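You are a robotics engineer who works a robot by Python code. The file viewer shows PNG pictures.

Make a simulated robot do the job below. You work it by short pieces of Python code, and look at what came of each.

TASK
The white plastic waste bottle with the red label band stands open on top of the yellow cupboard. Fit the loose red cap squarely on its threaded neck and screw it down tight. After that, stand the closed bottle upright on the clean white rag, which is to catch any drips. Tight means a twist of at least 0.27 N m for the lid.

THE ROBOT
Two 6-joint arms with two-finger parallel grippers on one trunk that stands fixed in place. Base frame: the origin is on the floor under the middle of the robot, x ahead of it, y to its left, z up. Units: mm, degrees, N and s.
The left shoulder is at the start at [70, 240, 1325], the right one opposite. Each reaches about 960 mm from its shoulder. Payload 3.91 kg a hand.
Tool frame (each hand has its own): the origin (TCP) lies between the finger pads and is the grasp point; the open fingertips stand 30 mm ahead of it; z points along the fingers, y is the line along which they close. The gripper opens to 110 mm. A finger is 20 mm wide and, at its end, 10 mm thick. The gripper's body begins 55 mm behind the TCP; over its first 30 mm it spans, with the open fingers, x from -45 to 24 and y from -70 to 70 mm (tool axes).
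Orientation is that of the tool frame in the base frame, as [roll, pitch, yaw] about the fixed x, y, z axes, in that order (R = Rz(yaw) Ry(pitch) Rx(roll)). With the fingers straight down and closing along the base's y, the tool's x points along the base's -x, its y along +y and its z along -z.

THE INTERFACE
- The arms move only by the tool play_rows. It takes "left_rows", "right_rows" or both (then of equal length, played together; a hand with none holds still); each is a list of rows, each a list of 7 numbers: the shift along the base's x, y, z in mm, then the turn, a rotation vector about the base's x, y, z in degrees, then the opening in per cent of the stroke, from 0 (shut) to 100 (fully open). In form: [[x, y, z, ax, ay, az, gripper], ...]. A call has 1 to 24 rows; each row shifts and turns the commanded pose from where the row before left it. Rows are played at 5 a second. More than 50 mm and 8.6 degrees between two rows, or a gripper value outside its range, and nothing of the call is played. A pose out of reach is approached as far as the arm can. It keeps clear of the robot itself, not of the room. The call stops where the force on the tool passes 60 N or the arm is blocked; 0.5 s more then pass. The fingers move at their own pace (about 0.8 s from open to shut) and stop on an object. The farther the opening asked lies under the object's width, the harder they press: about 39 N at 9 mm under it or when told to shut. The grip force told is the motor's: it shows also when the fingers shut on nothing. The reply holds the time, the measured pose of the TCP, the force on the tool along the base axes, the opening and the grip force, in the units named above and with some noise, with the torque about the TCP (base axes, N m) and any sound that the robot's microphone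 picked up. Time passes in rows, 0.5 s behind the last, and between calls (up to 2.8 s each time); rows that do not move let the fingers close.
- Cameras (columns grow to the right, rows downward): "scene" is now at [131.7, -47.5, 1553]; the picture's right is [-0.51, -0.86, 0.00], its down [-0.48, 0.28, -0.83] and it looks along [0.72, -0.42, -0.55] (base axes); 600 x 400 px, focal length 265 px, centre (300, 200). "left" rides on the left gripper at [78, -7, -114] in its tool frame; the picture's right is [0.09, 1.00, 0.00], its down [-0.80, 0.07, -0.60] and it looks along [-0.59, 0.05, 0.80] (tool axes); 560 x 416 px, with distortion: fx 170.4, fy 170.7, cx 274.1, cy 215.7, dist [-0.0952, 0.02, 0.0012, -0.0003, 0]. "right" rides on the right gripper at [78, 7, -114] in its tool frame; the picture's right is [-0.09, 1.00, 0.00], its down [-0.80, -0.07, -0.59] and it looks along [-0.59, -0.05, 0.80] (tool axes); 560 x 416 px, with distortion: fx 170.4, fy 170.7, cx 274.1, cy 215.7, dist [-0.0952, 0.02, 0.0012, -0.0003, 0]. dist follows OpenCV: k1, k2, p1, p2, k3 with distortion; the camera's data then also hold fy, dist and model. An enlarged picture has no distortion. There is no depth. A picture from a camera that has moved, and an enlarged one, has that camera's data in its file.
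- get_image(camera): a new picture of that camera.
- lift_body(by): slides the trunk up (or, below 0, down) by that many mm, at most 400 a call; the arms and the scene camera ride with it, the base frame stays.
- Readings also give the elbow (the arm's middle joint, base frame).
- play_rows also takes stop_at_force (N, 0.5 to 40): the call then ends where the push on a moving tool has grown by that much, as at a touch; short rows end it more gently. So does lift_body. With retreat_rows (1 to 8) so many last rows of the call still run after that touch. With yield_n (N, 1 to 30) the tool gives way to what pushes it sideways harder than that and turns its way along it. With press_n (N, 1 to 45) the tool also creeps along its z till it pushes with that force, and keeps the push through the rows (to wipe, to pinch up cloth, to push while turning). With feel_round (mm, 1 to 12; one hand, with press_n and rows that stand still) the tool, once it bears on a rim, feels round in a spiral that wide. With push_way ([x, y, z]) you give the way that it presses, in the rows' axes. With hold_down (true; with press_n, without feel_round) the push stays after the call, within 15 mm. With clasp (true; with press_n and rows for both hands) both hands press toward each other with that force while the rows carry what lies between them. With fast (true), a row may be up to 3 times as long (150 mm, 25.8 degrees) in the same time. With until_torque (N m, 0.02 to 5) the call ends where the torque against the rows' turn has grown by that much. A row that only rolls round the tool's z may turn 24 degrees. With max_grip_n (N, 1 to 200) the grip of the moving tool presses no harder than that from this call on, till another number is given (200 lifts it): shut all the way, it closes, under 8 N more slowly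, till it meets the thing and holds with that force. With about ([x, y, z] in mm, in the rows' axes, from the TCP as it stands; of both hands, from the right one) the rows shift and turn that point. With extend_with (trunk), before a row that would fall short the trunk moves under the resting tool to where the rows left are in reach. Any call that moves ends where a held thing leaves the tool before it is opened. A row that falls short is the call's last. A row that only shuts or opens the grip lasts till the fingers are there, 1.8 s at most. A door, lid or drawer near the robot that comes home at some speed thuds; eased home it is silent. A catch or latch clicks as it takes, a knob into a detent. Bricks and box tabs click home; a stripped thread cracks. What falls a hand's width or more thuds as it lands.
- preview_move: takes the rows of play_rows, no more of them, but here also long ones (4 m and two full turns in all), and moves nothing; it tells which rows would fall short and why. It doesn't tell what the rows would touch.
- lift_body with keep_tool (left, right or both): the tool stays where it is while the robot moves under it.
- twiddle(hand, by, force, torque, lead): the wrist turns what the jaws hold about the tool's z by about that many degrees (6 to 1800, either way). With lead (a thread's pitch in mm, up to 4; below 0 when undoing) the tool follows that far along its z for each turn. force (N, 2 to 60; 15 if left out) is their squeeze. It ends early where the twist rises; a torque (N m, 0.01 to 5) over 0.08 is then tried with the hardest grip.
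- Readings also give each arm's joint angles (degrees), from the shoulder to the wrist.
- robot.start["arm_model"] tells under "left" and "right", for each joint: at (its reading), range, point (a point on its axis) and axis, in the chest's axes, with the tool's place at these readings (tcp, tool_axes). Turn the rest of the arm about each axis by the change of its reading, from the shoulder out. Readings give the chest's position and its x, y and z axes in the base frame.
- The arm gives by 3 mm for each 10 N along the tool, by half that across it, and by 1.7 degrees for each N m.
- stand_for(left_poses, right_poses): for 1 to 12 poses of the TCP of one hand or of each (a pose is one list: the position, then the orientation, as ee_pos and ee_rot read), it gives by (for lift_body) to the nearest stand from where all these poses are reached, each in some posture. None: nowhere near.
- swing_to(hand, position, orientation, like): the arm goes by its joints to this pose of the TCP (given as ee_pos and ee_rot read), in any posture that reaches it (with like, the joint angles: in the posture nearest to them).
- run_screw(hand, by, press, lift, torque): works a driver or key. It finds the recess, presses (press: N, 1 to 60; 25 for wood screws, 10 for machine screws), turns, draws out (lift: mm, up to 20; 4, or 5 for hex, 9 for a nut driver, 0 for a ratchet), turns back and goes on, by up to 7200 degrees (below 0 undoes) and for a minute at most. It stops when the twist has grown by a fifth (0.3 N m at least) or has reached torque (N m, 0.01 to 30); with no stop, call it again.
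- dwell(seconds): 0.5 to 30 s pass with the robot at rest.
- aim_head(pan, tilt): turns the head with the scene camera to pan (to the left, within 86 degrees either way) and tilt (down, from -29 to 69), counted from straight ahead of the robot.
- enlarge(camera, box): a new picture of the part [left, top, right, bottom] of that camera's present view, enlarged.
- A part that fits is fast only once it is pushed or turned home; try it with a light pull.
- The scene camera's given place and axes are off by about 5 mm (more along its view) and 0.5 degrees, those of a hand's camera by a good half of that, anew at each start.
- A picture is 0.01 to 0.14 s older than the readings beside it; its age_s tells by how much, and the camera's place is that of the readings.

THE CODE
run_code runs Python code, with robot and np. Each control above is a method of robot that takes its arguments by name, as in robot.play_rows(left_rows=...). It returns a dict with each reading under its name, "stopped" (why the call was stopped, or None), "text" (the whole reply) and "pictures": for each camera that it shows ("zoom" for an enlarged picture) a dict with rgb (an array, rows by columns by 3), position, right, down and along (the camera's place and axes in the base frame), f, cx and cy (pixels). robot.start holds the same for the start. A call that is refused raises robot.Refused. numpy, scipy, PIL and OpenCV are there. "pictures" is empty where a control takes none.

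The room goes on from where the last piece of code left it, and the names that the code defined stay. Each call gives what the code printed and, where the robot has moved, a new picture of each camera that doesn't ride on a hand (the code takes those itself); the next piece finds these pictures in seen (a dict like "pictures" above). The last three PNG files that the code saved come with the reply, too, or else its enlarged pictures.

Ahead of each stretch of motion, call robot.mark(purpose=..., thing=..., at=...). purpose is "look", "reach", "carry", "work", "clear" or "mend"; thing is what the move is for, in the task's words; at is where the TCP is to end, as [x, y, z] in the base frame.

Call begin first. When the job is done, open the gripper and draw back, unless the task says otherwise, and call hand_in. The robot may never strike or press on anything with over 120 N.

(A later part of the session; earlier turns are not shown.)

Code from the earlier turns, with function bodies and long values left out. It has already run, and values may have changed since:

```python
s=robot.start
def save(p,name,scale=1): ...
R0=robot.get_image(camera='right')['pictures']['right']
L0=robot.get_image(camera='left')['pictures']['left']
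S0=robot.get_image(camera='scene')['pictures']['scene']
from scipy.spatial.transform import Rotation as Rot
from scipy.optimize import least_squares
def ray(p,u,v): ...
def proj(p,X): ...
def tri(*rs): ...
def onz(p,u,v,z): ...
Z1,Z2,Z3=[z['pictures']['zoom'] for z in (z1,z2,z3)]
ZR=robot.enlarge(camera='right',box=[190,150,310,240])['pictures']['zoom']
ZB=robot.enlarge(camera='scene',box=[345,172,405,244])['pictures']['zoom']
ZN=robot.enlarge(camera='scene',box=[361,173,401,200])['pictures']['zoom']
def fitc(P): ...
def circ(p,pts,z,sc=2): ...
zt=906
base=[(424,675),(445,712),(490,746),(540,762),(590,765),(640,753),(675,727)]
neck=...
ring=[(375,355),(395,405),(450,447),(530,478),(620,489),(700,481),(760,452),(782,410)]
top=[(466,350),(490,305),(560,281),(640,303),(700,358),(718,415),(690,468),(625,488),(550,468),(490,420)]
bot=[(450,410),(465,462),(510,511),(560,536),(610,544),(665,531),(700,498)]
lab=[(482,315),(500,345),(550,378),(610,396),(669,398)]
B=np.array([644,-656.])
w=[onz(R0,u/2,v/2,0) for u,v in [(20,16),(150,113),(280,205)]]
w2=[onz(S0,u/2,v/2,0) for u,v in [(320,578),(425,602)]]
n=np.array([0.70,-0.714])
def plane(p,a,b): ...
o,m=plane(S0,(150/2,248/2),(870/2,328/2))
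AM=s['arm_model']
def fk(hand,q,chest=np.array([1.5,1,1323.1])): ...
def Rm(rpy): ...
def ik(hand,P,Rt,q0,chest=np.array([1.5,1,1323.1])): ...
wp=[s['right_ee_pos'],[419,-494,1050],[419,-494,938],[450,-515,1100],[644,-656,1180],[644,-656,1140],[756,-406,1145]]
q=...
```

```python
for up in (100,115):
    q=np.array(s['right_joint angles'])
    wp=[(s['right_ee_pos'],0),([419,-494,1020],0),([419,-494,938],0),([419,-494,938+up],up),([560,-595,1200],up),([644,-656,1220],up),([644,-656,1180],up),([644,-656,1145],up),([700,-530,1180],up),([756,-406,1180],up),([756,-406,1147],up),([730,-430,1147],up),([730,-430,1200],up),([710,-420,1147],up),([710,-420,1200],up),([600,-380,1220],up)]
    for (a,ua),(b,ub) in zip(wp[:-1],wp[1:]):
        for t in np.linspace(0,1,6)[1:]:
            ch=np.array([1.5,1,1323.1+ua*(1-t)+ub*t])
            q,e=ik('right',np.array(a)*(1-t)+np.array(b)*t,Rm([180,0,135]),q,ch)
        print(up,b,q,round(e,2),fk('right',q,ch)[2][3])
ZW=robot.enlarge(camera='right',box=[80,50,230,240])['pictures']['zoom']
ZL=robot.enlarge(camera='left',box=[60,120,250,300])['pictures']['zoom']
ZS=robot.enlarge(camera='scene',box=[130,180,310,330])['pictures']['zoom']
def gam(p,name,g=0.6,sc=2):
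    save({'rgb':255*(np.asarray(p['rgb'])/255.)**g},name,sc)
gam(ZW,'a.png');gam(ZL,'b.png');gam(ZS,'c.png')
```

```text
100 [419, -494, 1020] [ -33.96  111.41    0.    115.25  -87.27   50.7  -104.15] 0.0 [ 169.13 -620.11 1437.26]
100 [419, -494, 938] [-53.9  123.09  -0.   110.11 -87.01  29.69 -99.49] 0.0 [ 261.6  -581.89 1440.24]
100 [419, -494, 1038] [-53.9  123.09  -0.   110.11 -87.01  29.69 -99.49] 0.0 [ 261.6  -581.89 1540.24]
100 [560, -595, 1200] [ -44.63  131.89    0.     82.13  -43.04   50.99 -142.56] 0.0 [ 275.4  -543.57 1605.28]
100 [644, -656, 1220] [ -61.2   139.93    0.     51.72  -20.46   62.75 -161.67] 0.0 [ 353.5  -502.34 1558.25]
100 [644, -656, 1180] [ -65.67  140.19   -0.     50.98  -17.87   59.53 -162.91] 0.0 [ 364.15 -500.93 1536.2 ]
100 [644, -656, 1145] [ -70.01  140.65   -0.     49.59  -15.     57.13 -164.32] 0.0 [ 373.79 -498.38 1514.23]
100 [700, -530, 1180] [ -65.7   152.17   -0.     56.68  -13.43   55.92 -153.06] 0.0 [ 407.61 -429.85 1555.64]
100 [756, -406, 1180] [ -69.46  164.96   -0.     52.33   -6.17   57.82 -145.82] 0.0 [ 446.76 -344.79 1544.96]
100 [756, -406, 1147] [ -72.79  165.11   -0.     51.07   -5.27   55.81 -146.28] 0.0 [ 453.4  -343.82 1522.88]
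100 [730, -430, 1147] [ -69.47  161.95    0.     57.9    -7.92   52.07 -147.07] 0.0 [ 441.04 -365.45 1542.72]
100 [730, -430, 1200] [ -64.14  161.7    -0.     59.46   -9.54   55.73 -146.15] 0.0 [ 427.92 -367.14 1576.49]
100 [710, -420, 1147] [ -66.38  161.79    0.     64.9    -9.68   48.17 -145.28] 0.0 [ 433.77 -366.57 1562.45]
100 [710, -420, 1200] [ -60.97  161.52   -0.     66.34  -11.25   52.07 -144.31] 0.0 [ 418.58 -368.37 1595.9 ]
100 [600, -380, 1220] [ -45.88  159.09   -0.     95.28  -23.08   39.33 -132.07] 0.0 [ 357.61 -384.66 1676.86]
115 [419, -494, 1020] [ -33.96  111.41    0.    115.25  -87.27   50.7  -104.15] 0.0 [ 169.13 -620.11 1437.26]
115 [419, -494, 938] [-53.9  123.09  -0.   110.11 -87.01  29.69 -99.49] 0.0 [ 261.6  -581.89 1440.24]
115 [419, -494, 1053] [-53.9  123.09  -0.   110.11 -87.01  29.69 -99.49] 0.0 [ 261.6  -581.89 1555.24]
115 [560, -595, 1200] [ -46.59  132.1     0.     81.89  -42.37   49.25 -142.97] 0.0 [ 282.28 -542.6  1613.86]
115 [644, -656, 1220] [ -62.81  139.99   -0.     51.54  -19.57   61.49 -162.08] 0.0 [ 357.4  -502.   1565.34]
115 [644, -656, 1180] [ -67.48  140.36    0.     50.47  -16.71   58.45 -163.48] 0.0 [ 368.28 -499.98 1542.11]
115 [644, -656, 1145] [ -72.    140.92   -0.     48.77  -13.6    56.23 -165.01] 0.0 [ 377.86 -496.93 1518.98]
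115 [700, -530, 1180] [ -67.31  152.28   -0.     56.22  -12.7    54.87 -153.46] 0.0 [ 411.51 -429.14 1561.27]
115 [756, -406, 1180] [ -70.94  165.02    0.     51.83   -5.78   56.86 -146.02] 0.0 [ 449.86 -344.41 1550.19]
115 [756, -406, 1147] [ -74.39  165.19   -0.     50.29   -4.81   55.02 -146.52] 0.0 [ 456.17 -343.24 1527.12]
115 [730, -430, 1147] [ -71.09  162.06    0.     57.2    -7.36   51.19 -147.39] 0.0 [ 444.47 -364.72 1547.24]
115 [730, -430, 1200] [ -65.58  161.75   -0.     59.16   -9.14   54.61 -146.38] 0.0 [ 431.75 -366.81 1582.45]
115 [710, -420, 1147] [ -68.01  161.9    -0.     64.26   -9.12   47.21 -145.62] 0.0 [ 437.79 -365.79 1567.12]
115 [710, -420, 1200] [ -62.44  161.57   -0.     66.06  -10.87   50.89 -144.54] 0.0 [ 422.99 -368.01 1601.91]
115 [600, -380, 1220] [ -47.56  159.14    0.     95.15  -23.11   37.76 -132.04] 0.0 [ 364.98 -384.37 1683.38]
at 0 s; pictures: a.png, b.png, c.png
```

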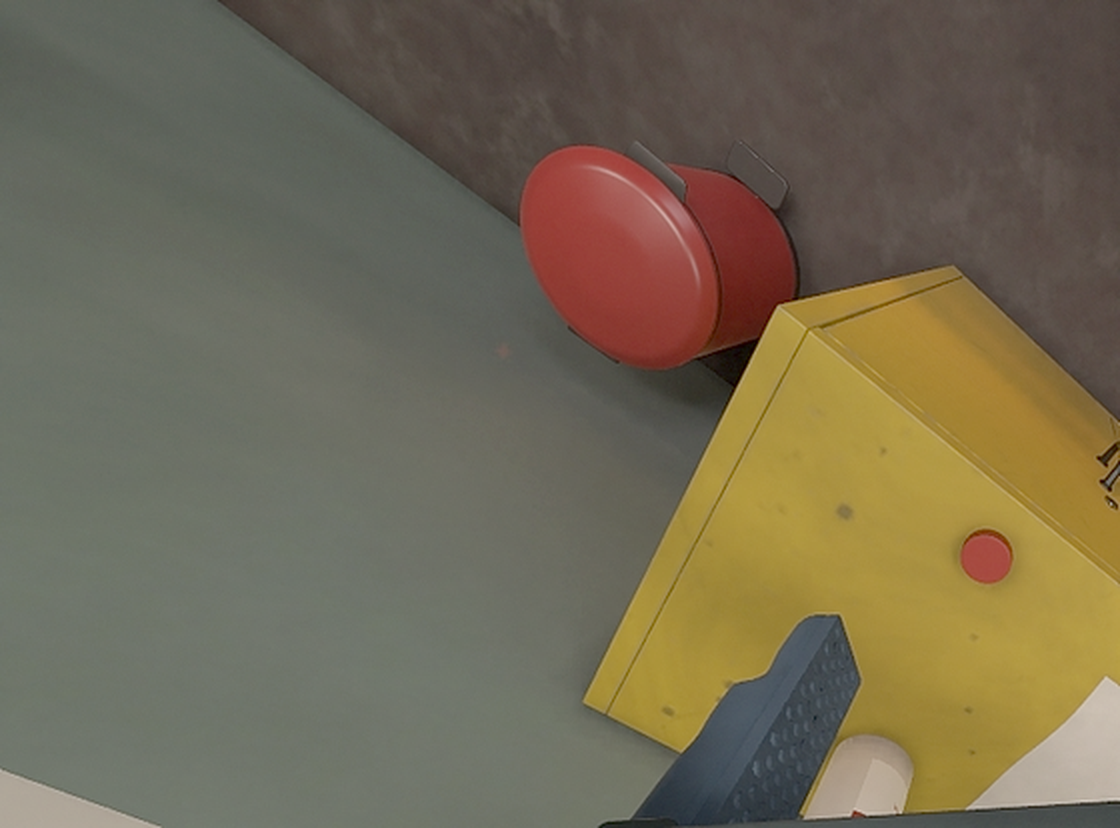

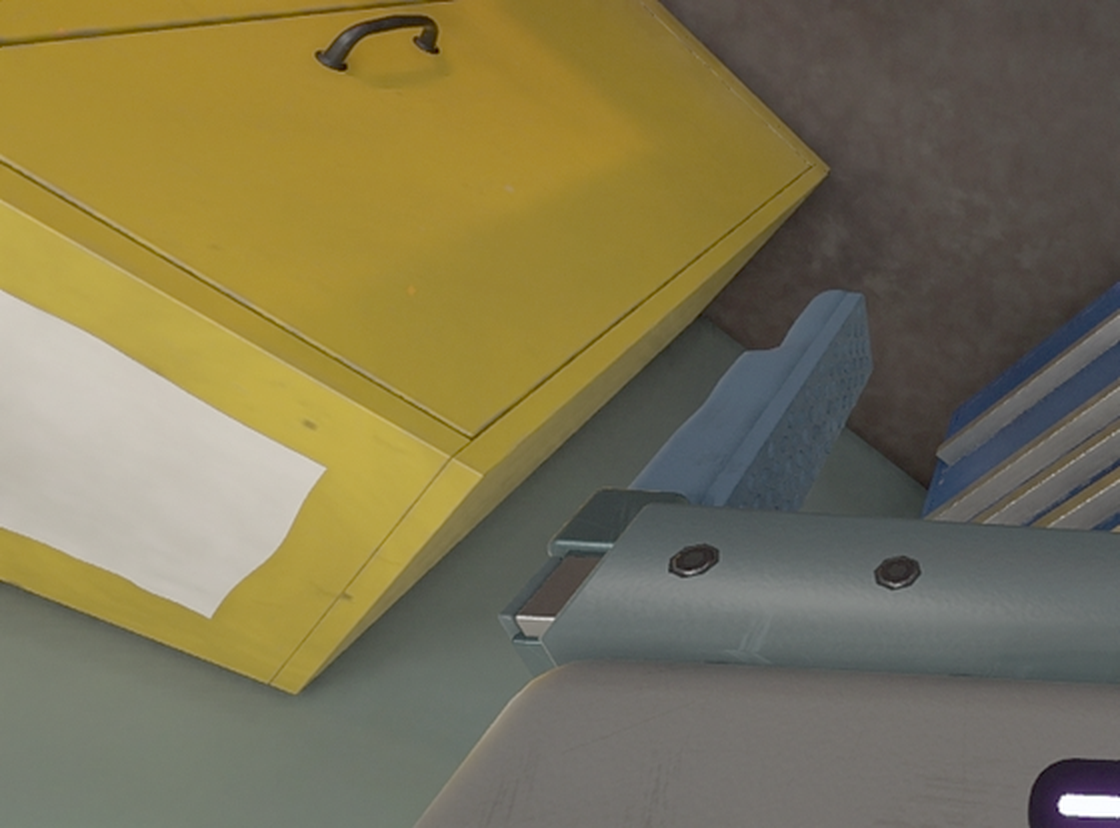

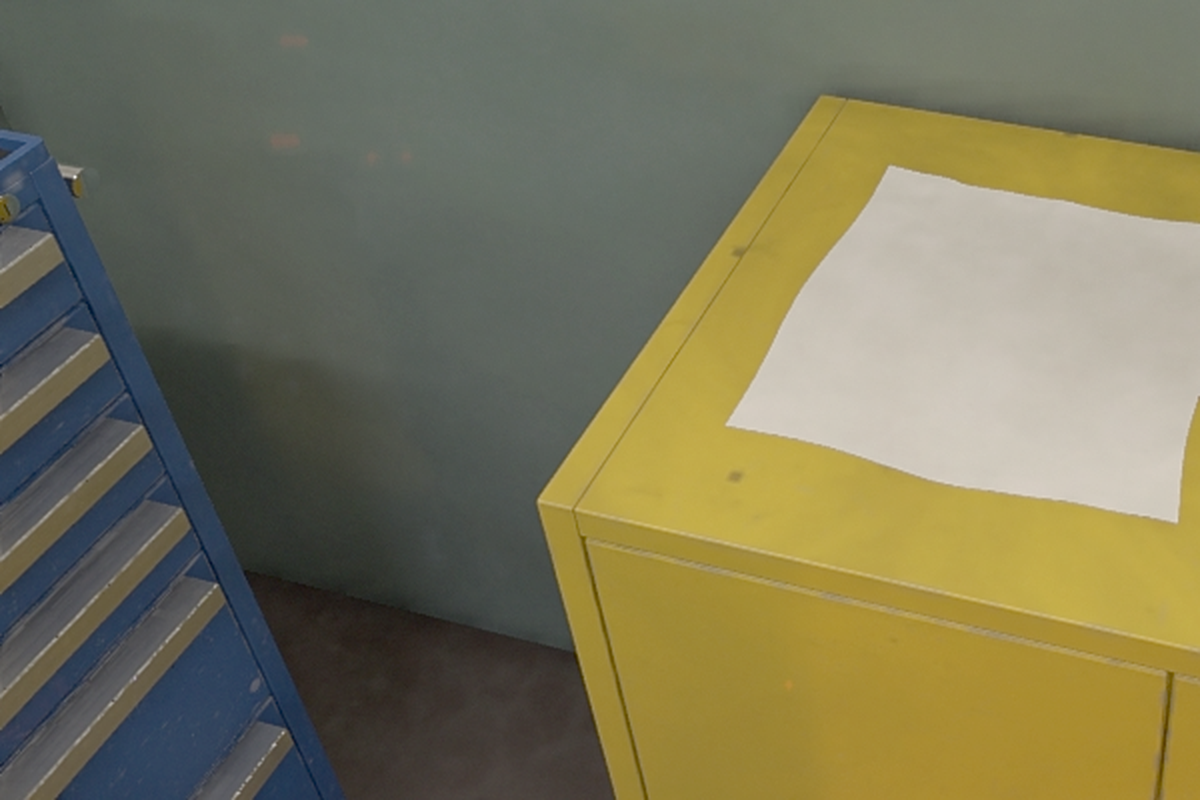

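```python
pw=[onz(ZW,u/2,v/2,0) for u,v in [(218,0),(520,225),(735,388)]]+[onz(ZL,u/2,v/2,0) for u,v in [(705,316),(925,488)]]+[onz(ZS,u/2,v/2,0) for u,v in [(248,573),(572,652)]]
print([(x.round(),round((x[:2]-B)@n)) for x in pw])
for name,q0 in (('down',[60,45,0,52,-155,110,-160]),('up',[-60,140,0,52,-18,60,-160])):
  for up in (0,-50,100,118):
    print(name,up)
    for P in ([644,-656,1220],[644,-656,1170],[644,-656,1140],[756,-406,1180],[756,-406,1145],[720,-450,1145],[720,-450,1180]):
        q,e=ik('right',np.array(P),Rm([180,0,135]),q0,np.array([1.5,1,1323.1+up]));print('  ',P,q,round(e,1))
p0=np.array(s['right_ee_pos'])
wp=[p0,[419,-494,1020],[419,-494,938],[419,-494,1050],[560,-595,1200],[644,-656,1200],[644,-656,1140]]
rows=[[*(np.array(b)-np.array(a)),0,0,-45 if i==0 else 0,70] for i,(a,b) in enumerate(zip(wp[:-1],wp[1:]))]
r=robot.preview_move(right_rows=np.array(rows).tolist());print({k:v for k,v in r.items() if k!='pictures'})
```

```text
[(array([ -193., -1660.,     0.]), 131), (array([  106., -1362.,     0.]), 127), (array([  390., -1085.,     0.]), 128), (array([1091., -397.,   -0.]), 128), (array([1525.,   30.,    0.]), 127), (array([1708.,  218.,    0.]), 121), (array([1370., -118.,    0.]), 124)]
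down 0
   [644, -656, 1220] [  69.36   39.43    0.     49.76 -164.62  122.68 -164.14] 0.0
   [644, -656, 1170] [  63.33   39.99    0.     51.44 -160.77  119.07 -162.26] 0.0
   [644, -656, 1140] [  60.12   40.11   -0.     51.78 -159.01  116.55 -161.44] 0.0
   [756, -406, 1180] [  68.46   15.08    0.     52.57 -173.55  121.65 -145.68] 0.0
   [756, -406, 1145] [  65.29   15.14   -0.     53.1  -172.82  119.06 -145.31] 0.0
   [720, -450, 1145] [  60.9    20.58    0.     60.94 -168.25  122.96 -146.72] 0.0
   [720, -450, 1180] [  64.21   20.49    0.     60.46 -169.2   125.73 -147.25] 0.0
down -50
   [644, -656, 1220] [  76.23   38.44    0.     46.57 -169.6   125.35 -166.57] 0.0
   [644, -656, 1170] [  69.36   39.43    0.     49.76 -164.62  122.68 -164.14] 0.0
   [644, -656, 1140] [  65.64   39.82    0.     50.94 -162.17  120.62 -162.94] 0.0
   [756, -406, 1180] [  73.51   14.87   -0.     50.65 -174.92  124.68 -146.39] 0.0
   [756, -406, 1145] [  69.91   15.03   -0.     52.14 -173.92  122.64 -145.87] 0.0
   [720, -450, 1145] [  65.72   20.42    0.     60.08 -169.68  126.82 -147.53] 0.0
   [720, -450, 1180] [  69.42   20.18   -0.     58.76 -171.02  129.11 -148.3 ] 0.0
down 100
   [644, -656, 1220] [  58.15   40.09    0.     51.74 -158.07  114.75 -161.03] 0.0
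   [644, -656, 1170] [  53.9    39.72   -0.     50.67 -156.44  109.85 -160.49] 0.0
   [644, -656, 1140] [  51.84   39.28   -0.     49.35 -155.93  106.66 -160.49] 0.0
   [756, -406, 1180] [  60.24   15.05   -0.     52.35 -171.92  113.34 -144.93] 0.0
   [756, -406, 1145] [  58.     14.9     0.     51.   -171.67  109.79 -144.89] 0.0
   [720, -450, 1145] [  53.09   20.23    0.     59.07 -166.92  113.44 -146.15] 0.0
   [720, -450, 1180] [  55.53   20.45    0.     60.27 -167.18  117.03 -146.2 ] 0.0
down 118
   [644, -656, 1220] [  56.51   40.01   -0.     51.51 -157.36  113.04 -160.75] 0.0
   [644, -656, 1170] [  52.62   39.48    0.     49.95 -156.1   107.96 -160.46] 0.0
   [644, -656, 1140] [  50.79   38.95    0.     48.3  -155.78  104.66 -160.6 ] 0.0
   [756, -406, 1180] [  59.04   14.98    0.     51.75 -171.78  111.56 -144.89] 0.0
   [756, -406, 1145] [  57.     14.8     0.     50.03 -171.6   107.83 -144.91] 0.0
   [720, -450, 1145] [  51.97   20.08   -0.     58.21 -166.87  111.49 -146.19] 0.0
   [720, -450, 1180] [  54.23   20.35   -0.     59.73 -167.02  115.22 -146.15] 0.0
up 0
   [644, -656, 1220] [ -52.6   140.59    0.     49.74  -23.88   72.46 -160.49] 0.0
   [644, -656, 1170] [ -56.42  140.03   -0.     51.42  -22.68   67.34 -160.74] 0.0
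   [644, -656, 1140] [ -59.18  139.91   -0.     51.76  -21.48   64.51 -161.22] 0.0
   [756, -406, 1180] [ -61.02  164.93    0.     52.55   -7.92   65.9  -144.99] 0.0
   [756, -406, 1145] [ -63.68  164.88   -0.     53.07   -7.47   62.75 -145.17] 0.0
   [720, -450, 1145] [ -59.2   159.44    0.     60.91  -12.12   58.93 -146.52] 0.0
   [720, -450, 1180] [ -56.36  159.53   -0.     60.44  -12.66   62.19 -146.27] 0.0
up -50
   [644, -656, 1220] [ -49.87  141.58   -0.     46.54  -24.19   78.12 -160.91] 0.0
   [644, -656, 1170] [ -52.6   140.59    0.     49.74  -23.88   72.46 -160.49] 0.0
   [644, -656, 1140] [ -54.77  140.2    -0.     50.92  -23.28   69.33 -160.56] 0.0
   [756, -406, 1180] [ -57.83  165.15    0.     50.62   -8.3    70.97 -144.92] 0.0
   [756, -406, 1145] [ -59.99  164.98   -0.     52.12   -8.07   67.35 -144.94] 0.0
   [720, -450, 1145] [ -55.24  159.6    -0.     60.06  -12.82   63.66 -146.21] 0.0
   [720, -450, 1180] [ -52.87  159.84    0.     58.74  -13.04   67.3  -146.19] 0.0
up 100
   [644, -656, 1220] [ -61.2   139.93    0.     51.72  -20.46   62.75 -161.67] 0.0
   [644, -656, 1170] [ -66.87  140.3     0.     50.65  -17.11   58.8  -163.28] 0.0
   [644, -656, 1140] [ -70.67  140.74   -0.     49.33  -14.54   56.82 -164.55] 0.0
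   [756, -406, 1180] [ -69.46  164.96    0.     52.33   -6.17   57.82 -145.82] 0.0
   [756, -406, 1145] [ -73.    165.12   -0.     50.98   -5.21   55.7  -146.31] 0.0
   [720, -450, 1145] [ -68.9   159.79    0.     59.05   -9.17   51.33 -148.18] 0.0
   [720, -450, 1180] [ -65.24  159.57    0.     60.25  -10.46   53.68 -147.44] 0.0
up 118
   [644, -656, 1220] [ -63.14  140.01    0.     51.49  -19.38   61.24 -162.17] 0.0
   [644, -656, 1170] [ -69.11  140.54    0.     49.93  -15.62   57.57 -164.02] 0.0
   [644, -656, 1140] [ -73.09  141.07    0.     48.28  -12.81   55.8  -165.4 ] 0.0
   [756, -406, 1180] [ -71.24  165.03   -0.     51.72   -5.7    56.68 -146.06] 0.0
   [756, -406, 1145] [ -74.94  165.22    0.     50.     -4.65   54.77 -146.6 ] 0.0
   [720, -450, 1145] [ -70.88  159.94   -0.     58.19   -8.41   50.26 -148.63] 0.0
   [720, -450, 1180] [ -67.09  159.67    0.     59.71   -9.83   52.43 -147.8 ] 0.0
{'stopped': None, 'text': 'right hand would fall short: row 1, 2, 3, 4 (row 1: joint 5 at its end (1 is at the shoulder); short by 337.0 mm and 42.0 degrees; another posture of the arm reaches the last pose; with extend_with the robot looks for a place from which the rows are in reach)', 'right hand would fall short': 'row 1, 2, 3, 4 (row 1: joint 5 at its end (1 is at the shoulder); short by 337.0 mm and 42.0 degrees; another posture of the arm reaches the last pose; with extend_with the robot looks for a place from which the rows are in reach)'}
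at 0 s; pictures: scene
```

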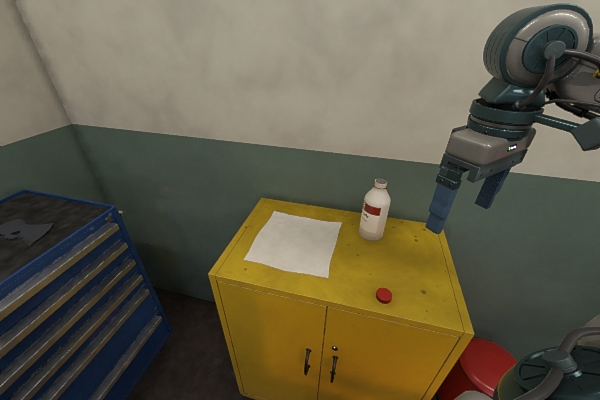

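```python
robot.mark(purpose='look',thing='waste bottle and red cap',at=s['right_ee_pos'])
r=robot.aim_head(pan=-52,tilt=35)
S1=robot.get_image(camera='scene')['pictures']['scene']
print({a:b for a,b in S1.items() if a!='rgb'})
def zoom_at(cam,X,half,P=None):
    P=P or robot.get_image(camera=cam)['pictures'][cam]
    u,v=proj(P,X)[0];H,W=P['rgb'].shape[:2];hv=half*H/W
    u=min(max(u,half),W-half);v=min(max(v,hv),H-hv)
    return robot.enlarge(camera=cam,box=[int(round(x)) for x in (u-half,v-hv,u+half,v+hv)])['pictures']['zoom']
ZH=zoom_at('scene',[230,-408,1460],120,S1)
ZB1=zoom_at('scene',[644,-656,1020],54,S1)
save(ZH,'a.png',2);save(ZB1,'b.png',2)
```

```text
{'position': array([ 108.8,  -72.1, 1550.5]), 'right': array([-0.79, -0.62,  0.  ]), 'down': array([-0.36,  0.45, -0.82]), 'along': array([ 0.5 , -0.64, -0.58]), 'f': 265.2, 'cx': 300.0, 'cy': 200.0, 'age_s': 0.018}
at 1 s; pictures: scene, a.png, b.png
```

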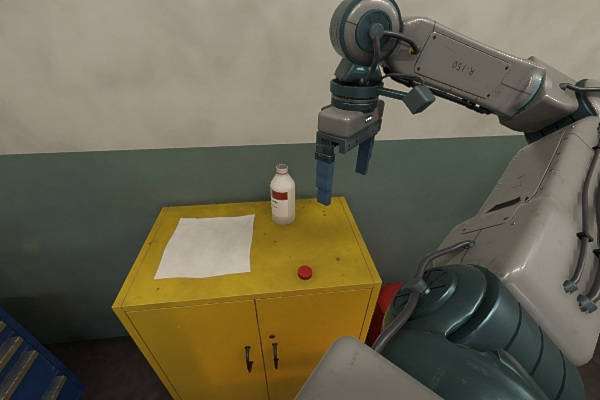

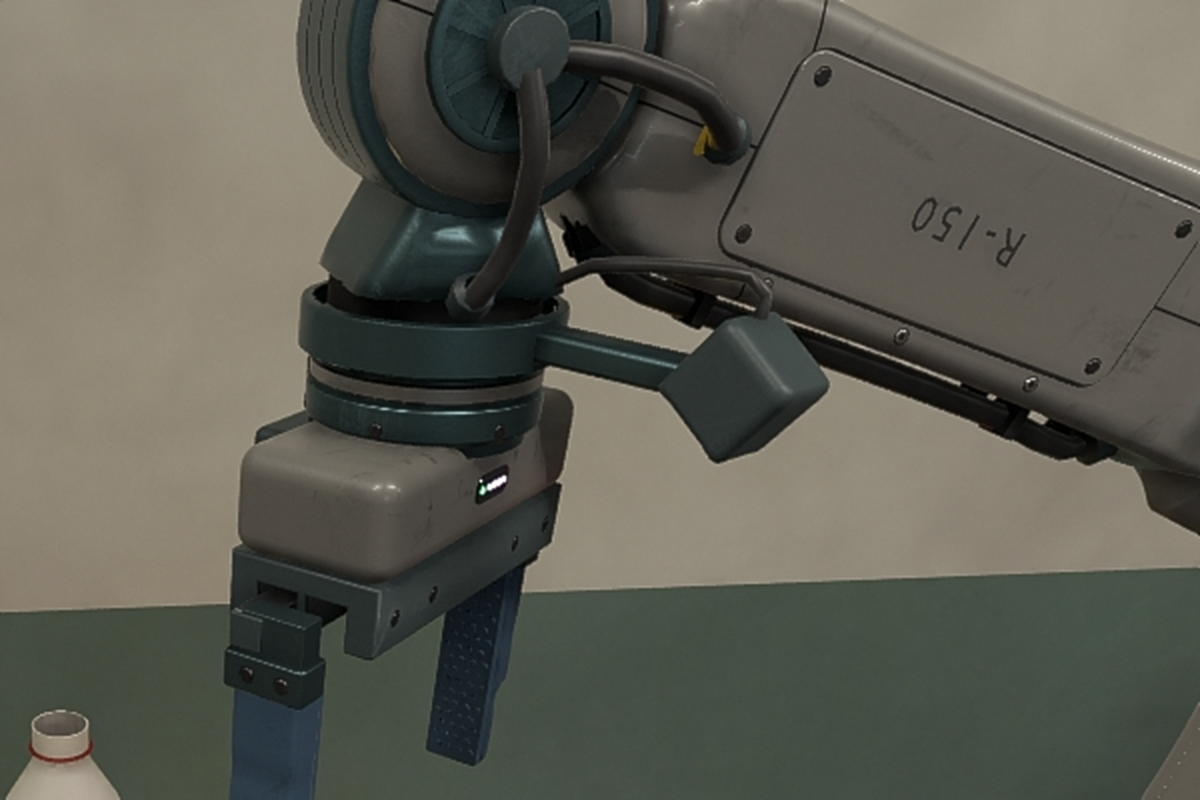

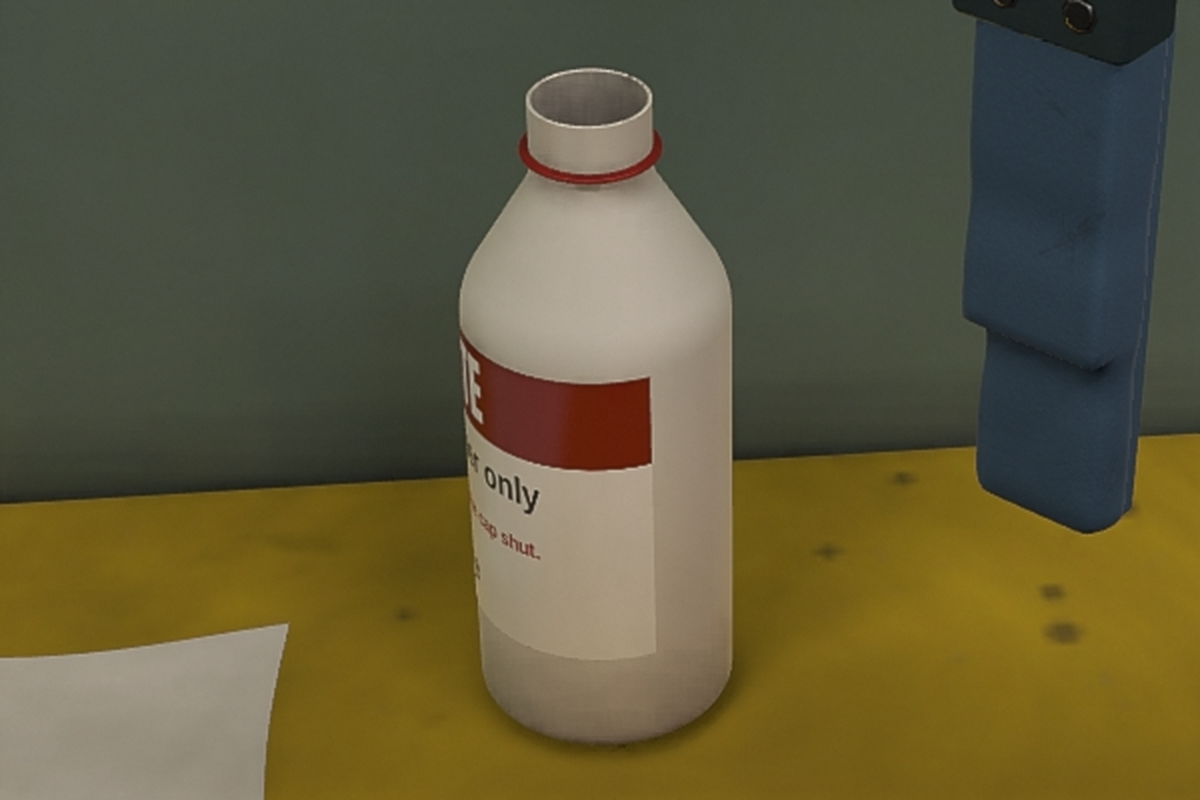

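```python
for uv in [(829,385),(718,462),(775,315),(662,388)]:
    o,d=ray(ZH,uv[0]/2,uv[1]/2)
    print([ (o+d*(y-o[1])/d[1]-p0).round() for y in (-392,-405,-418)])
def prev(wps,grip=70,cur=None):
    # wps: (pos,R)
    P,R=cur
    rows=[]
    for p,Rt in wps:
        rows.append([*(np.array(p)-P),*np.degrees(Rot.from_matrix(Rt@R.T).as_rotvec()),grip]);P,R=np.array(p,float),Rt
    return robot.preview_move(right_rows=np.array(rows).tolist())['text']
D=lambda yaw:Rm([180,0,yaw])
cur=(p0,Rm(s['right_ee_rot']))
print(prev([([419,-494,1020],D(180))],cur=cur))
print(prev([([400,-430,1250],D(170)),([419,-494,1020],D(135)),([419,-494,938],D(135)),([500,-550,1190],D(135)),([644,-656,1190],D(135)),([644,-656,1140],D(135)),([644,-656,1140],D(20)),([644,-656,1140],D(-100)),([644,-656,1140],D(-190)),([756,-406,1160],D(-180))],cur=cur))
for P in ([756,-406,1145],[756,-406,1175],[644,-656,1145]):
    print(P,[ (y,robot.stand_for(right_poses=[[*P,180,0,y]])['text']) for y in (-160,-135,-90,0,90,135,180)])
```

```text
[array([-110.,   20.,  138.]), array([-107.,    7.,  135.]), array([-105.,   -6.,  132.])]
[array([-91.,  20., 118.]), array([-88.,   7., 114.]), array([-84.,  -6., 110.])]
[array([-96.,  20., 150.]), array([-92.,   7., 147.]), array([-89.,  -6., 145.])]
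[array([-75.,  20., 132.]), array([-71.,   7., 128.]), array([-67.,  -6., 125.])]
right hand would fall short: row 1 (row 1: joint 5 at its end (1 is at the shoulder); short by 337.0 mm and 0.0 degrees; another posture of the arm reaches the last pose; with extend_with the robot looks for a place from which the rows are in reach)
right hand would fall short: row 10 (row 10: joint 2 at its end (1 is at the shoulder); short by 193.0 mm and 7.0 degrees; the last pose is in reach with the trunk moved by 100.0 mm; with extend_with the robot looks for a place from which the rows are in reach)
[756, -406, 1145] [(-160, 'by: 100.0'), (-135, 'by: 100.0'), (-90, 'by: 100.0'), (0, 'by: 100.0'), (90, 'by: 100.0'), (135, 'by: 100.0'), (180, 'by: 100.0')]
[756, -406, 1175] [(-160, 'by: 100.0'), (-135, 'by: 100.0'), (-90, 'by: 100.0'), (0, 'by: 100.0'), (90, 'by: 100.0'), (135, 'by: 100.0'), (180, 'by: 100.0')]
[644, -656, 1145] [(-160, 'by: 0.0'), (-135, 'by: 0.0'), (-90, 'by: 0.0'), (0, 'by: 0.0'), (90, 'by: 0.0'), (135, 'by: 0.0'), (180, 'by: 0.0')]
at 1 s; pictures: scene
```

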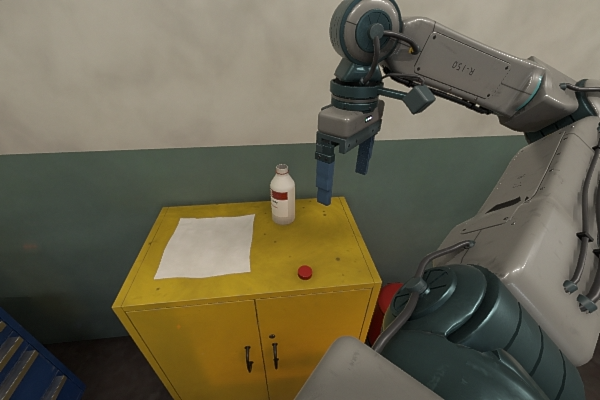

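```python
q0=np.array(s['right_joint angles'])
q1,e=ik('right',np.array([419,-494,1010]),D(115),[-3,67,0,115,-112,97,-90]);print(q1,e)
for t in np.linspace(0,1,7):
    p,R,pts=fk('right',q0*(1-t)+q1*t);print(p,R[:,2],pts[3])
CH=np.array([1.5,1,1323.1+115])
q=[-5,57,0,110,-123,96,-98]
for P in ([419,-494,1053],[470,-531,1110],[520,-567,1150],[570,-603,1175],[610,-632,1180],[644,-656,1180],[644,-656,1140]):
    q,e=ik('right',np.array(P),D(115),q,CH);print(P,q,round(e,1))
print('rag')
for P in ([756,-406,1145],[750,-490,1145],[720,-470,1145]):
    for tx in (-15,-10,0,10,15):
        q,e=ik('right',np.array(P),Rot.from_euler('x',tx,degrees=True).as_matrix()@D(90),q,CH);print(P,tx,q,round(e,1))
```

```text
[  -2.78   67.17   -0.    114.77 -111.95   96.88  -92.11] 4.547473508864641e-13
[ 283.02 -409.17 1340.47] [ 0. -0. -1.] [  29.04 -637.07 1413.28]
[ 329.03 -423.22 1307.32] [ 0.03  0.02 -1.  ] [  60.38 -644.95 1380.22]
[ 368.89 -437.42 1264.29] [ 0.05  0.04 -1.  ] [  83.73 -648.29 1341.15]
[ 400.18 -451.9  1211.74] [ 0.06  0.05 -1.  ] [  97.99 -647.07 1297.94]
[ 420.44 -466.49 1150.63] [ 0.05  0.05 -1.  ] [ 102.49 -641.28 1252.63]
[ 427.36 -480.76 1082.6 ] [ 0.03  0.03 -1.  ] [  96.99 -631.   1207.35]
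[ 419. -494. 1010.] [-0. -0. -1.] [  81.75 -616.34 1164.26]
[419, -494, 1053] [  -4.86   56.94   -0.    110.12 -122.82   96.25  -98.14] 0.0
[470, -531, 1110] [   8.37   56.1     0.    102.35 -121.7   105.18 -104.39] 0.0
[520, -567, 1150] [  21.99   51.5     0.     91.6  -127.95  113.08 -113.62] 0.0
[570, -603, 1175] [  34.81   46.39    0.     78.12 -138.49  116.34 -124.56] 0.0
[610, -632, 1180] [  44.43   42.57    0.     64.7  -148.06  114.19 -133.46] 0.0
[644, -656, 1180] [  53.53   39.66   -0.     50.49 -156.33  109.33 -140.47] 0.0
[644, -656, 1140] [  50.95   39.01    0.     48.49 -155.79  105.   -140.57] 0.0
rag
[756, -406, 1145] -15 [  55.39   10.67    0.     53.62 -189.18  107.07 -101.59] 0.0
[756, -406, 1145] -10 [  55.98   12.07   -0.     52.74 -183.27  107.65 -101.  ] 0.0
[756, -406, 1145] 0 [  57.16   14.81   -0.     50.2  -171.61  108.16  -99.9 ] 0.0
[756, -406, 1145] 10 [  58.4    17.37   -0.     46.54 -160.36  107.9   -99.32] 0.0
[756, -406, 1145] 15 [  59.08   18.54    0.     44.24 -154.98  107.56  -99.34] 0.0
[750, -490, 1145] -15 [  57.05   17.77    0.     48.49 -185.07  102.99 -106.05] 0.0
[750, -490, 1145] -10 [  58.04   19.01   -0.     46.74 -179.67  103.51 -105.98] 0.0
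[750, -490, 1145] 0 [  60.23   21.37   -0.     42.09 -169.26  103.91 -106.16] 0.0
[750, -490, 1145] 10 [  62.94   23.48    0.     35.56 -159.69  103.52 -107.21] 0.0
[750, -490, 1145] 15 [  64.7    24.4    -0.     31.26 -155.37  102.99 -108.26] 0.0
[720, -470, 1145] -15 [  50.81   17.61   -0.     60.8  -183.77  109.46 -104.86] 0.0
[720, -470, 1145] -10 [  51.53   19.01    0.     59.51 -177.84  110.09 -104.06] 0.0
[720, -470, 1145] 0 [  52.95   21.68    0.     56.17 -166.24  110.67 -102.68] 0.0
[720, -470, 1145] 10 [  54.44   24.08   -0.     51.74 -155.25  110.54 -101.98] 0.0
[720, -470, 1145] 15 [  55.25   25.15    0.     49.08 -150.06  110.3  -101.99] 0.0
at 1 s; pictures: none, as the robot has not moved
```

```python
def show(r):
    print({k:r[k] for k in r if (k.startswith('right') or not k.startswith('left')) and k not in('pictures','text','chest axes')})
robot.mark(purpose='reach',thing='loose red cap',at=[419,-494,938])
r=robot.swing_to(hand='right',position=[419,-494,1005],orientation=[180,0,115],like=[float(x) for x in q1]);show(r)
r1=robot.get_image(camera='right');R1=r1['pictures']['right'];show(r1)
ZC1=zoom_at('right',[419,-494,920],47,R1)
ZF1=zoom_at('right',[419,-494,975],110,R1)
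save(R1,'a.png',2);save(ZC1,'b.png',2);save(ZF1,'c.png',2)
```

```text
{'stopped': None, 't': 4.5, 'right_ee_pos': [419.9, -492.2, 1005.2], 'right_ee_rot': [-180.0, 0.1, 115.1], 'right_ft_force': [-0.3, -0.7, -0.6], 'right_moment': [-0.04, -0.02, 0.02], 'right_finger_gap': 109.9, 'right_finger_force': 0.0, 'right_joint angles': [-3.6, 67.4, 0.0, 115.4, -112.2, 96.1, -91.7], 'right_elbow': [79.8, -618.8, 1165.5], 'trunk travel left (down, up)': [-820.0, 120.0], 'chest position': [1.9, 0.8, 1322.8], 'head pan, tilt': [-51.9, 35.1]}
{'stopped': None, 'taken': ''}
at 5 s; pictures: scene, a.png, b.png, c.png
```

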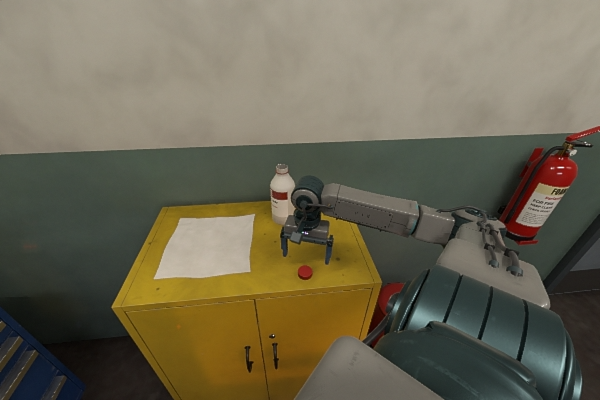

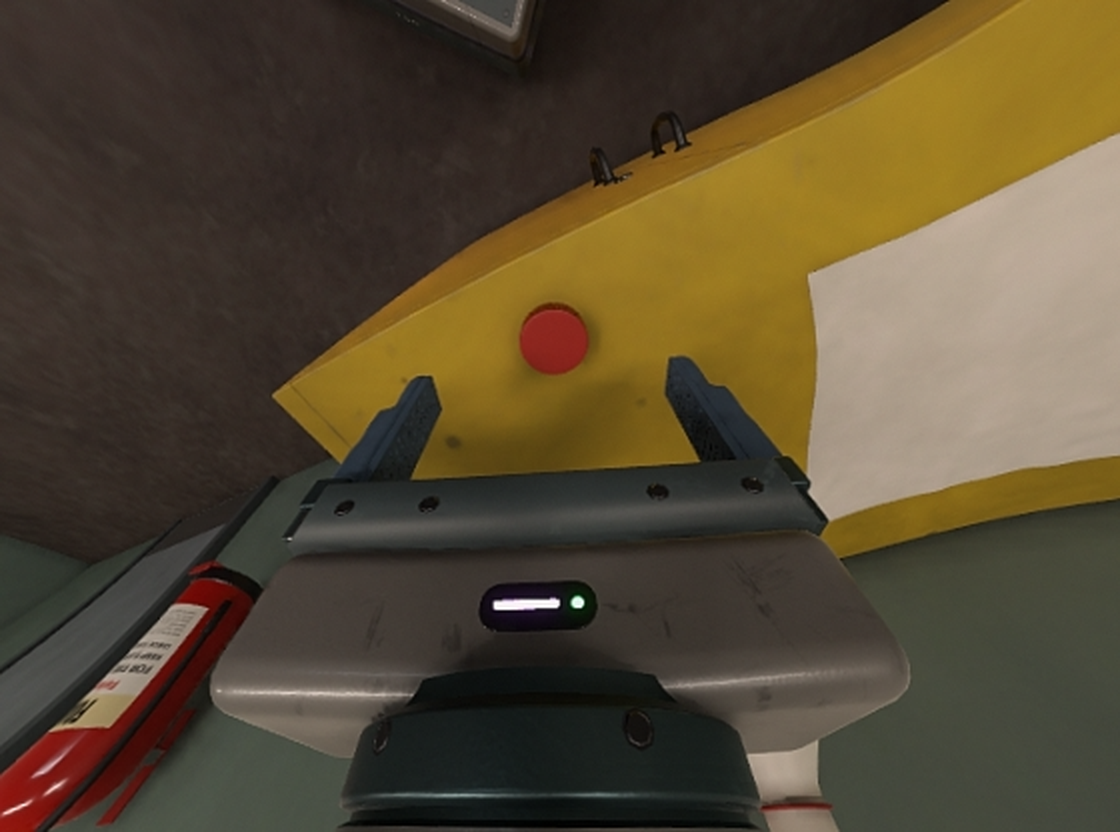

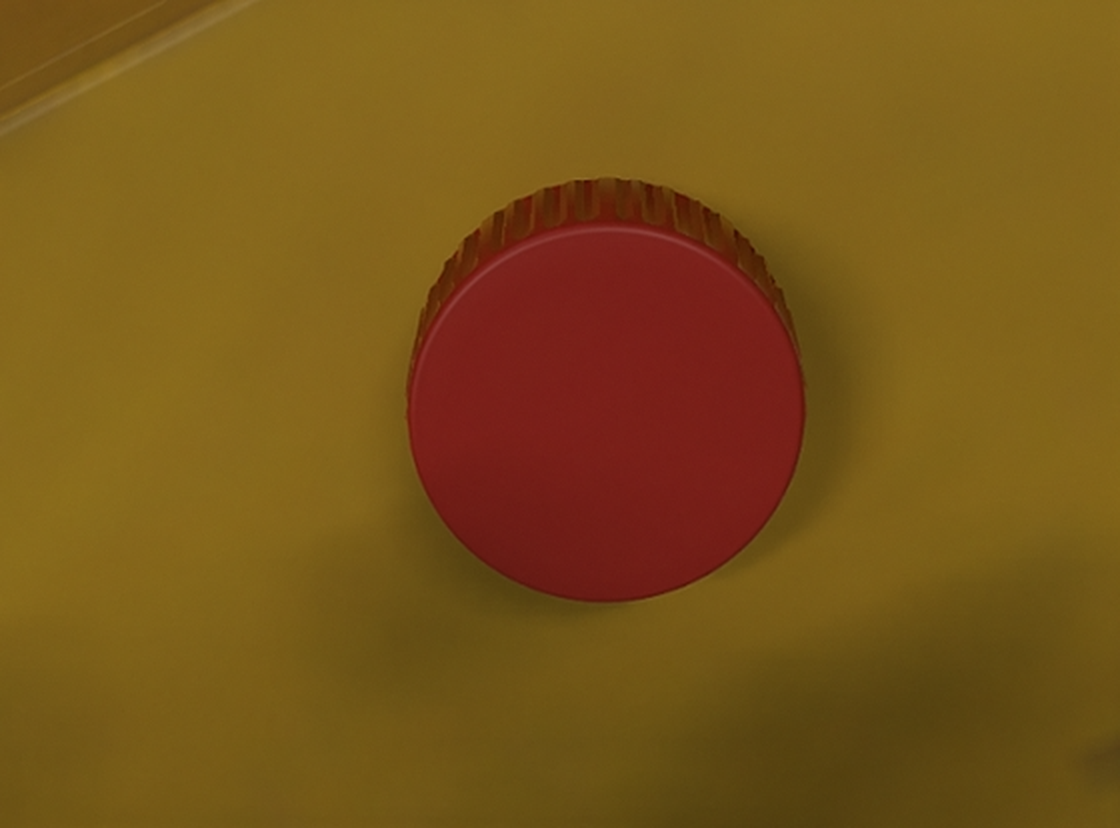

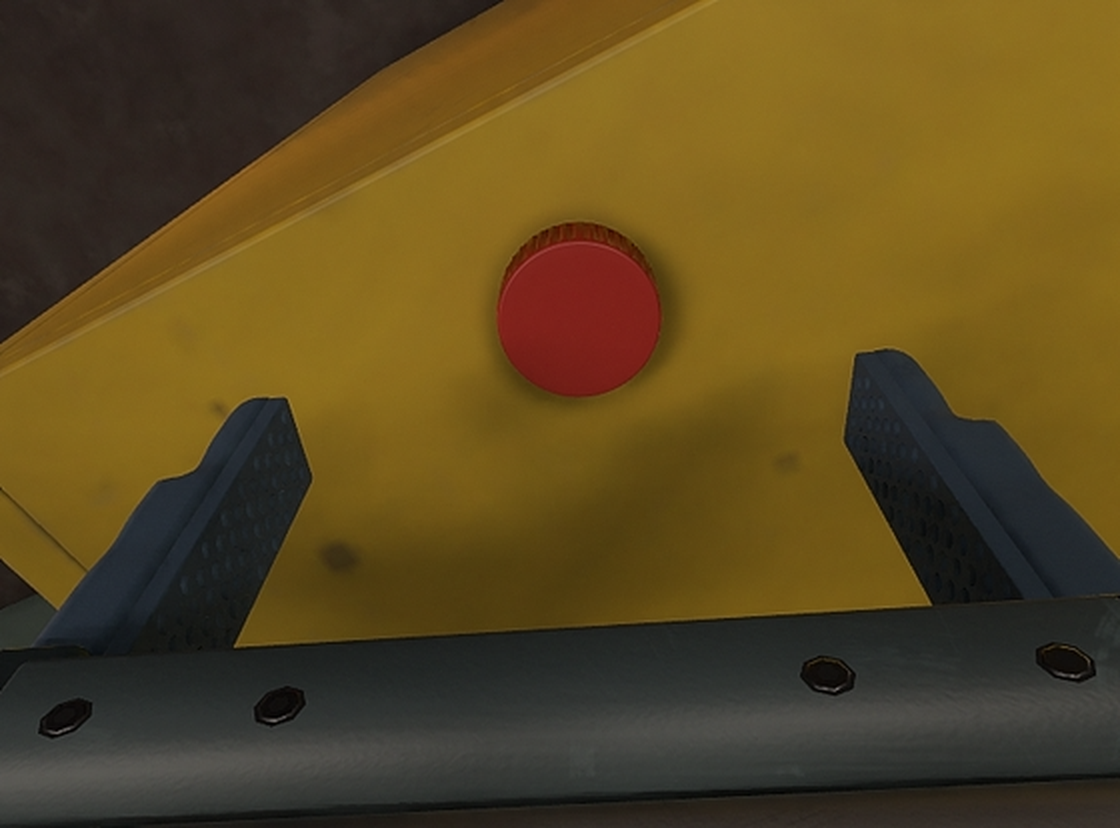

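```python
P=np.array(r['right_ee_pos']);Rt=Rm(r['right_ee_rot']);P_1,Rt_1=P,Rt
print('cam in tool',Rt.T@(ZF1['position']-P),Rt.T@(ZC1['position']-P),Rt.T@(R1['position']-P))
h=lambda u:(u+.5)/2-.5
tips=[(288,398),(312,478),(855,354),(844,441)]
for z in (973,975,977,979):
    T=np.array([Rt.T@(onz(ZF1,h(u),h(v),z)-P) for u,v in tips]);print(z,T.ravel(),T.mean(0))
top1=[(408,415),(430,323),(500,250),(610,222),(710,250),(778,320),(804,410),(775,510),(700,580),(603,602),(505,578),(435,510)]
for z in (916,920,922,924,926):print(z,circ(ZC1,top1,z))
bot1=[(418,335),(447,262),(495,211),(550,186),(610,177),(670,188),(720,214),(765,262),(790,320)]
for z in (902,906,910):print('b',z,circ(ZC1,bot1,z))
print('ragFR',tri(ray(R1,h(808),h(273)),ray(ZR,436,249)),tri(ray(R1,h(808),h(273)),ray(Z3,276,236)))
print('spot',tri(ray(ZF1,h(339),h(556)),ray(ZR,136,60)),tri(ray(ZF1,h(339),h(556)),ray(Z3,467,264)))
print('spot',tri(ray(ZF1,h(787),h(462)),ray(ZR,284,203)),tri(ray(ZF1,h(787),h(462)),ray(Z2,183,34)))
print('corner',tri(ray(R1,h(272),h(396)),ray(ZW,h(780),h(305))),tri(ray(R1,h(272),h(396)),ray(Z3,568,348)))
ZS1=zoom_at('scene',[419,-494,970],50)
save(ZS1,'a.png',2)
```

```text
cam in tool [  78.22    6.81 -114.24] [  78.22    6.81 -114.24] [  78.22    6.81 -114.24]
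973 [  8.92 -55.45  32.18 -10.19 -55.86  32.22   8.62  57.02  32.19 -10.86
  57.17  32.22] [-0.88  0.72 32.2 ]
975 [  9.87 -54.6   30.18  -8.99 -55.    30.22   9.57  56.33  30.18  -9.65
  56.48  30.22] [ 0.2  0.8 30.2]
977 [ 10.82 -53.75  28.18  -7.78 -54.14  28.21  10.52  55.65  28.18  -8.43
  55.79  28.21] [ 1.28  0.89 28.2 ]
979 [ 11.77 -52.9   26.18  -6.57 -53.29  26.21  11.48  54.96  26.18  -7.21
  55.1   26.21] [ 2.37  0.97 26.2 ]
916 (array([ 424.24, -494.19]), np.float64(21.57), array([-0.1,  0.1,  0.2, -0. , -0. , -0.2,  0. ,  0. ,  0.1, -0.1,  0.1,
       -0.1]))
920 (array([ 423.62, -492.7 ]), np.float64(21.15), array([-0.1,  0.1,  0.2, -0. , -0. , -0.2,  0. ,  0. ,  0.1, -0.1,  0.1,
       -0.1]))
922 (array([ 423.31, -491.95]), np.float64(20.93), array([-0.1,  0.1,  0.2, -0. , -0. , -0.2,  0. ,  0. ,  0.1, -0.1,  0.1,
       -0.1]))
924 (array([ 423.  , -491.21]), np.float64(20.72), array([-0.1,  0.1,  0.2, -0. , -0. , -0.2,  0. ,  0. ,  0.1, -0.1,  0.1,
       -0.1]))
926 (array([ 422.69, -490.46]), np.float64(20.51), array([-0.1,  0.1,  0.2, -0. , -0. , -0.2,  0. ,  0. ,  0.1, -0.1,  0.1,
       -0.1]))
b 902 (array([ 424.18, -493.66]), np.float64(21.64), array([-0. , -0. ,  0.1, -0.1,  0. , -0. ,  0. , -0. ,  0. ]))
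b 906 (array([ 423.6 , -492.28]), np.float64(21.24), array([-0. , -0. ,  0.1, -0. ,  0. , -0. ,  0. , -0. ,  0. ]))
b 910 (array([ 423.03, -490.89]), np.float64(20.84), array([-0. , -0. ,  0.1, -0. ,  0. , -0. ,  0. , -0. ,  0. ]))
ragFR (array([ 561.55, -397.31,  896.5 ]), [0.1, 0.1]) (array([ 555.  , -398.18,  906.05]), [0.6, 0.6])
spot (array([ 377.83, -609.6 ,  897.09]), [0.4, 0.4]) (array([ 377.74, -615.75,  893.09]), [1.8, 1.8])
spot (array([ 504.74, -520.63,  899.2 ]), [0.6, 0.6]) (array([ 496.07, -513.13,  915.77]), [0.8, 0.8])
corner (array([ 228.71, -614.7 ,  895.8 ]), [1.0, 1.0]) (array([ 227.56, -618.51,  894.7 ]), [1.3, 1.3])
at 5 s; pictures: a.png
```

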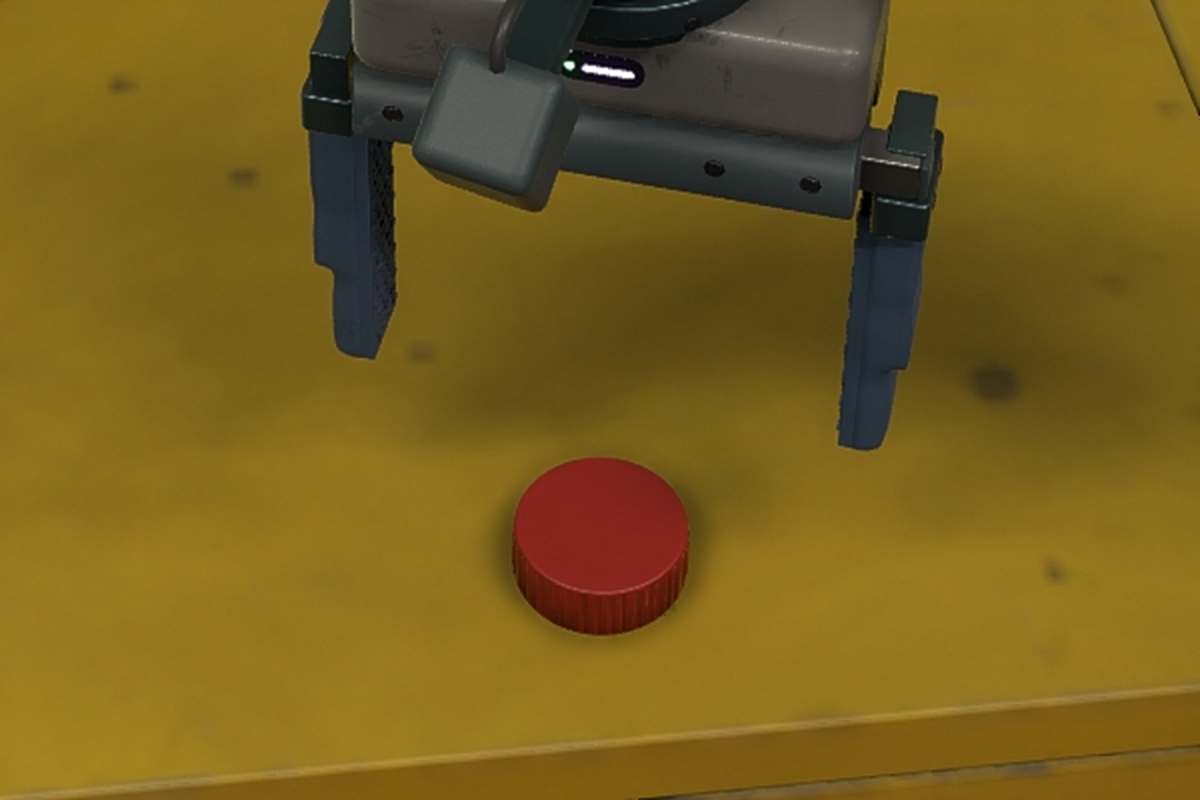

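```python
errs=[]
for t,uv in [((9.3,55,30),(376,358)),((-9.3,55,30),(397,303)),((9.3,-55,30),(838,445))]:
    X=P+Rt@np.array(t);o,d=ray(ZS1,h(uv[0]),h(uv[1]));e=X-(o+d*((X-o)@d));errs.append(e);print(e,proj(ZS1,X)*2+.5)
dS=np.mean(errs,0)
def cor(p,d):q=dict(p);q['position']=np.array(p['position'])+d;return q
dH=np.array([-1.25,-0.9,1.7])
topS=[(514,525),(540,478),(601,457),(662,477),(688,525),(665,573),(601,594),(538,572)]
for z in (910,913,916,919): print(z,circ(cor(ZS1,dS),topS,z)[:2],circ(cor(ZC1,Rt@dH),top1,z)[:2])
botS=[(514,572),(535,610),(570,630),(601,634),(640,628),(670,609),(688,570)]
for z in (895,898,901,904): print(z,circ(cor(ZS1,dS),botS,z)[:2],circ(cor(ZC1,Rt@dH),bot1,z)[:2])
```

```text
[-0.    3.72 -2.55] [[366.2  374.78]]
[ 0.25  3.72 -2.49] [[386.62 318.75]]
[ 2.45  3.75 -1.78] [[819.91 455.15]]
910 (array([ 426.06, -497.94]), np.float64(21.91)) (array([ 424.62, -497.32]), np.float64(22.03))
913 (array([ 424.58, -495.92]), np.float64(21.81)) (array([ 424.15, -496.2 ]), np.float64(21.71))
916 (array([ 423.09, -493.91]), np.float64(21.71)) (array([ 423.69, -495.08]), np.float64(21.39))
919 (array([ 421.6 , -491.89]), np.float64(21.61)) (array([ 423.23, -493.96]), np.float64(21.07))
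895 (array([ 426.12, -498.07]), np.float64(22.44)) (array([ 424.66, -497.02]), np.float64(22.16))
898 (array([ 424.67, -496.1 ]), np.float64(22.33)) (array([ 424.23, -495.98]), np.float64(21.87))
901 (array([ 423.21, -494.13]), np.float64(22.23)) (array([ 423.8 , -494.94]), np.float64(21.57))
904 (array([ 421.76, -492.15]), np.float64(22.13)) (array([ 423.36, -493.9 ]), np.float64(21.27))
at 5 s; pictures: none, as the robot has not moved
```

```python
def pose(r):return np.array(r['right_ee_pos']),Rm(r['right_ee_rot'])
def rows_from(poses,grips):
    out=[]
    for (a,Ra),(b,Rb),g in zip(poses[:-1],poses[1:],grips):
        out.append([*map(float,np.array(b)-np.array(a)),*map(float,np.degrees(Rot.from_matrix(Rb@Ra.T).as_rotvec())),float(g)])
    return out
def line(cur,p,R,n,g,ease=True):
    P,R0_=cur;rv=Rot.from_matrix(R@R0_.T).as_rotvec()
    ts=np.linspace(0,1,n+1)
    if ease: ts=ts*ts*(3-2*ts)
    ps=[(P+(np.array(p)-P)*t,Rot.from_rotvec(rv*t).as_matrix()@R0_) for t in ts]
    gs=np.linspace(g[0],g[1],n+1)[1:] if hasattr(g,'__len__') else [g]*n
    return rows_from(ps,gs)
robot.mark(purpose='reach',thing='loose red cap',at=[424.2,-496,931.5])
rows=line(pose(r),[424.2,-496,931.5],D(115),6,(90,55))
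r=robot.play_rows(right_rows=rows);show(r)
ZC2=zoom_at('right',[424,-496,910],70)
ZS2=zoom_at('scene',[424,-496,920],50)
save(ZC2,'a.png',2);save(ZS2,'b.png',2)
```

```text
{'stopped': None, 't': 6.2, 'right_ee_pos': [424.5, -497.7, 930.6], 'right_ee_rot': [-179.9, -0.3, 114.7], 'right_ft_force': [0.4, -0.5, -0.5], 'right_moment': [0.02, 0.0, -0.01], 'right_finger_gap': 60.3, 'right_finger_force': 0.1, 'right_joint angles': [-4.5, 56.1, 0.0, 109.3, -123.4, 96.4, -98.6], 'right_elbow': [71.6, -581.4, 1093.7], "right joints allow a turn about the tool's z of": [270.0, -70.0], 'trunk travel left (down, up)': [-820.0, 120.0], 'chest position': [2.0, 1.0, 1322.8], 'head pan, tilt': [-51.9, 35.1]}
at 6 s; pictures: scene, a.png, b.png
```

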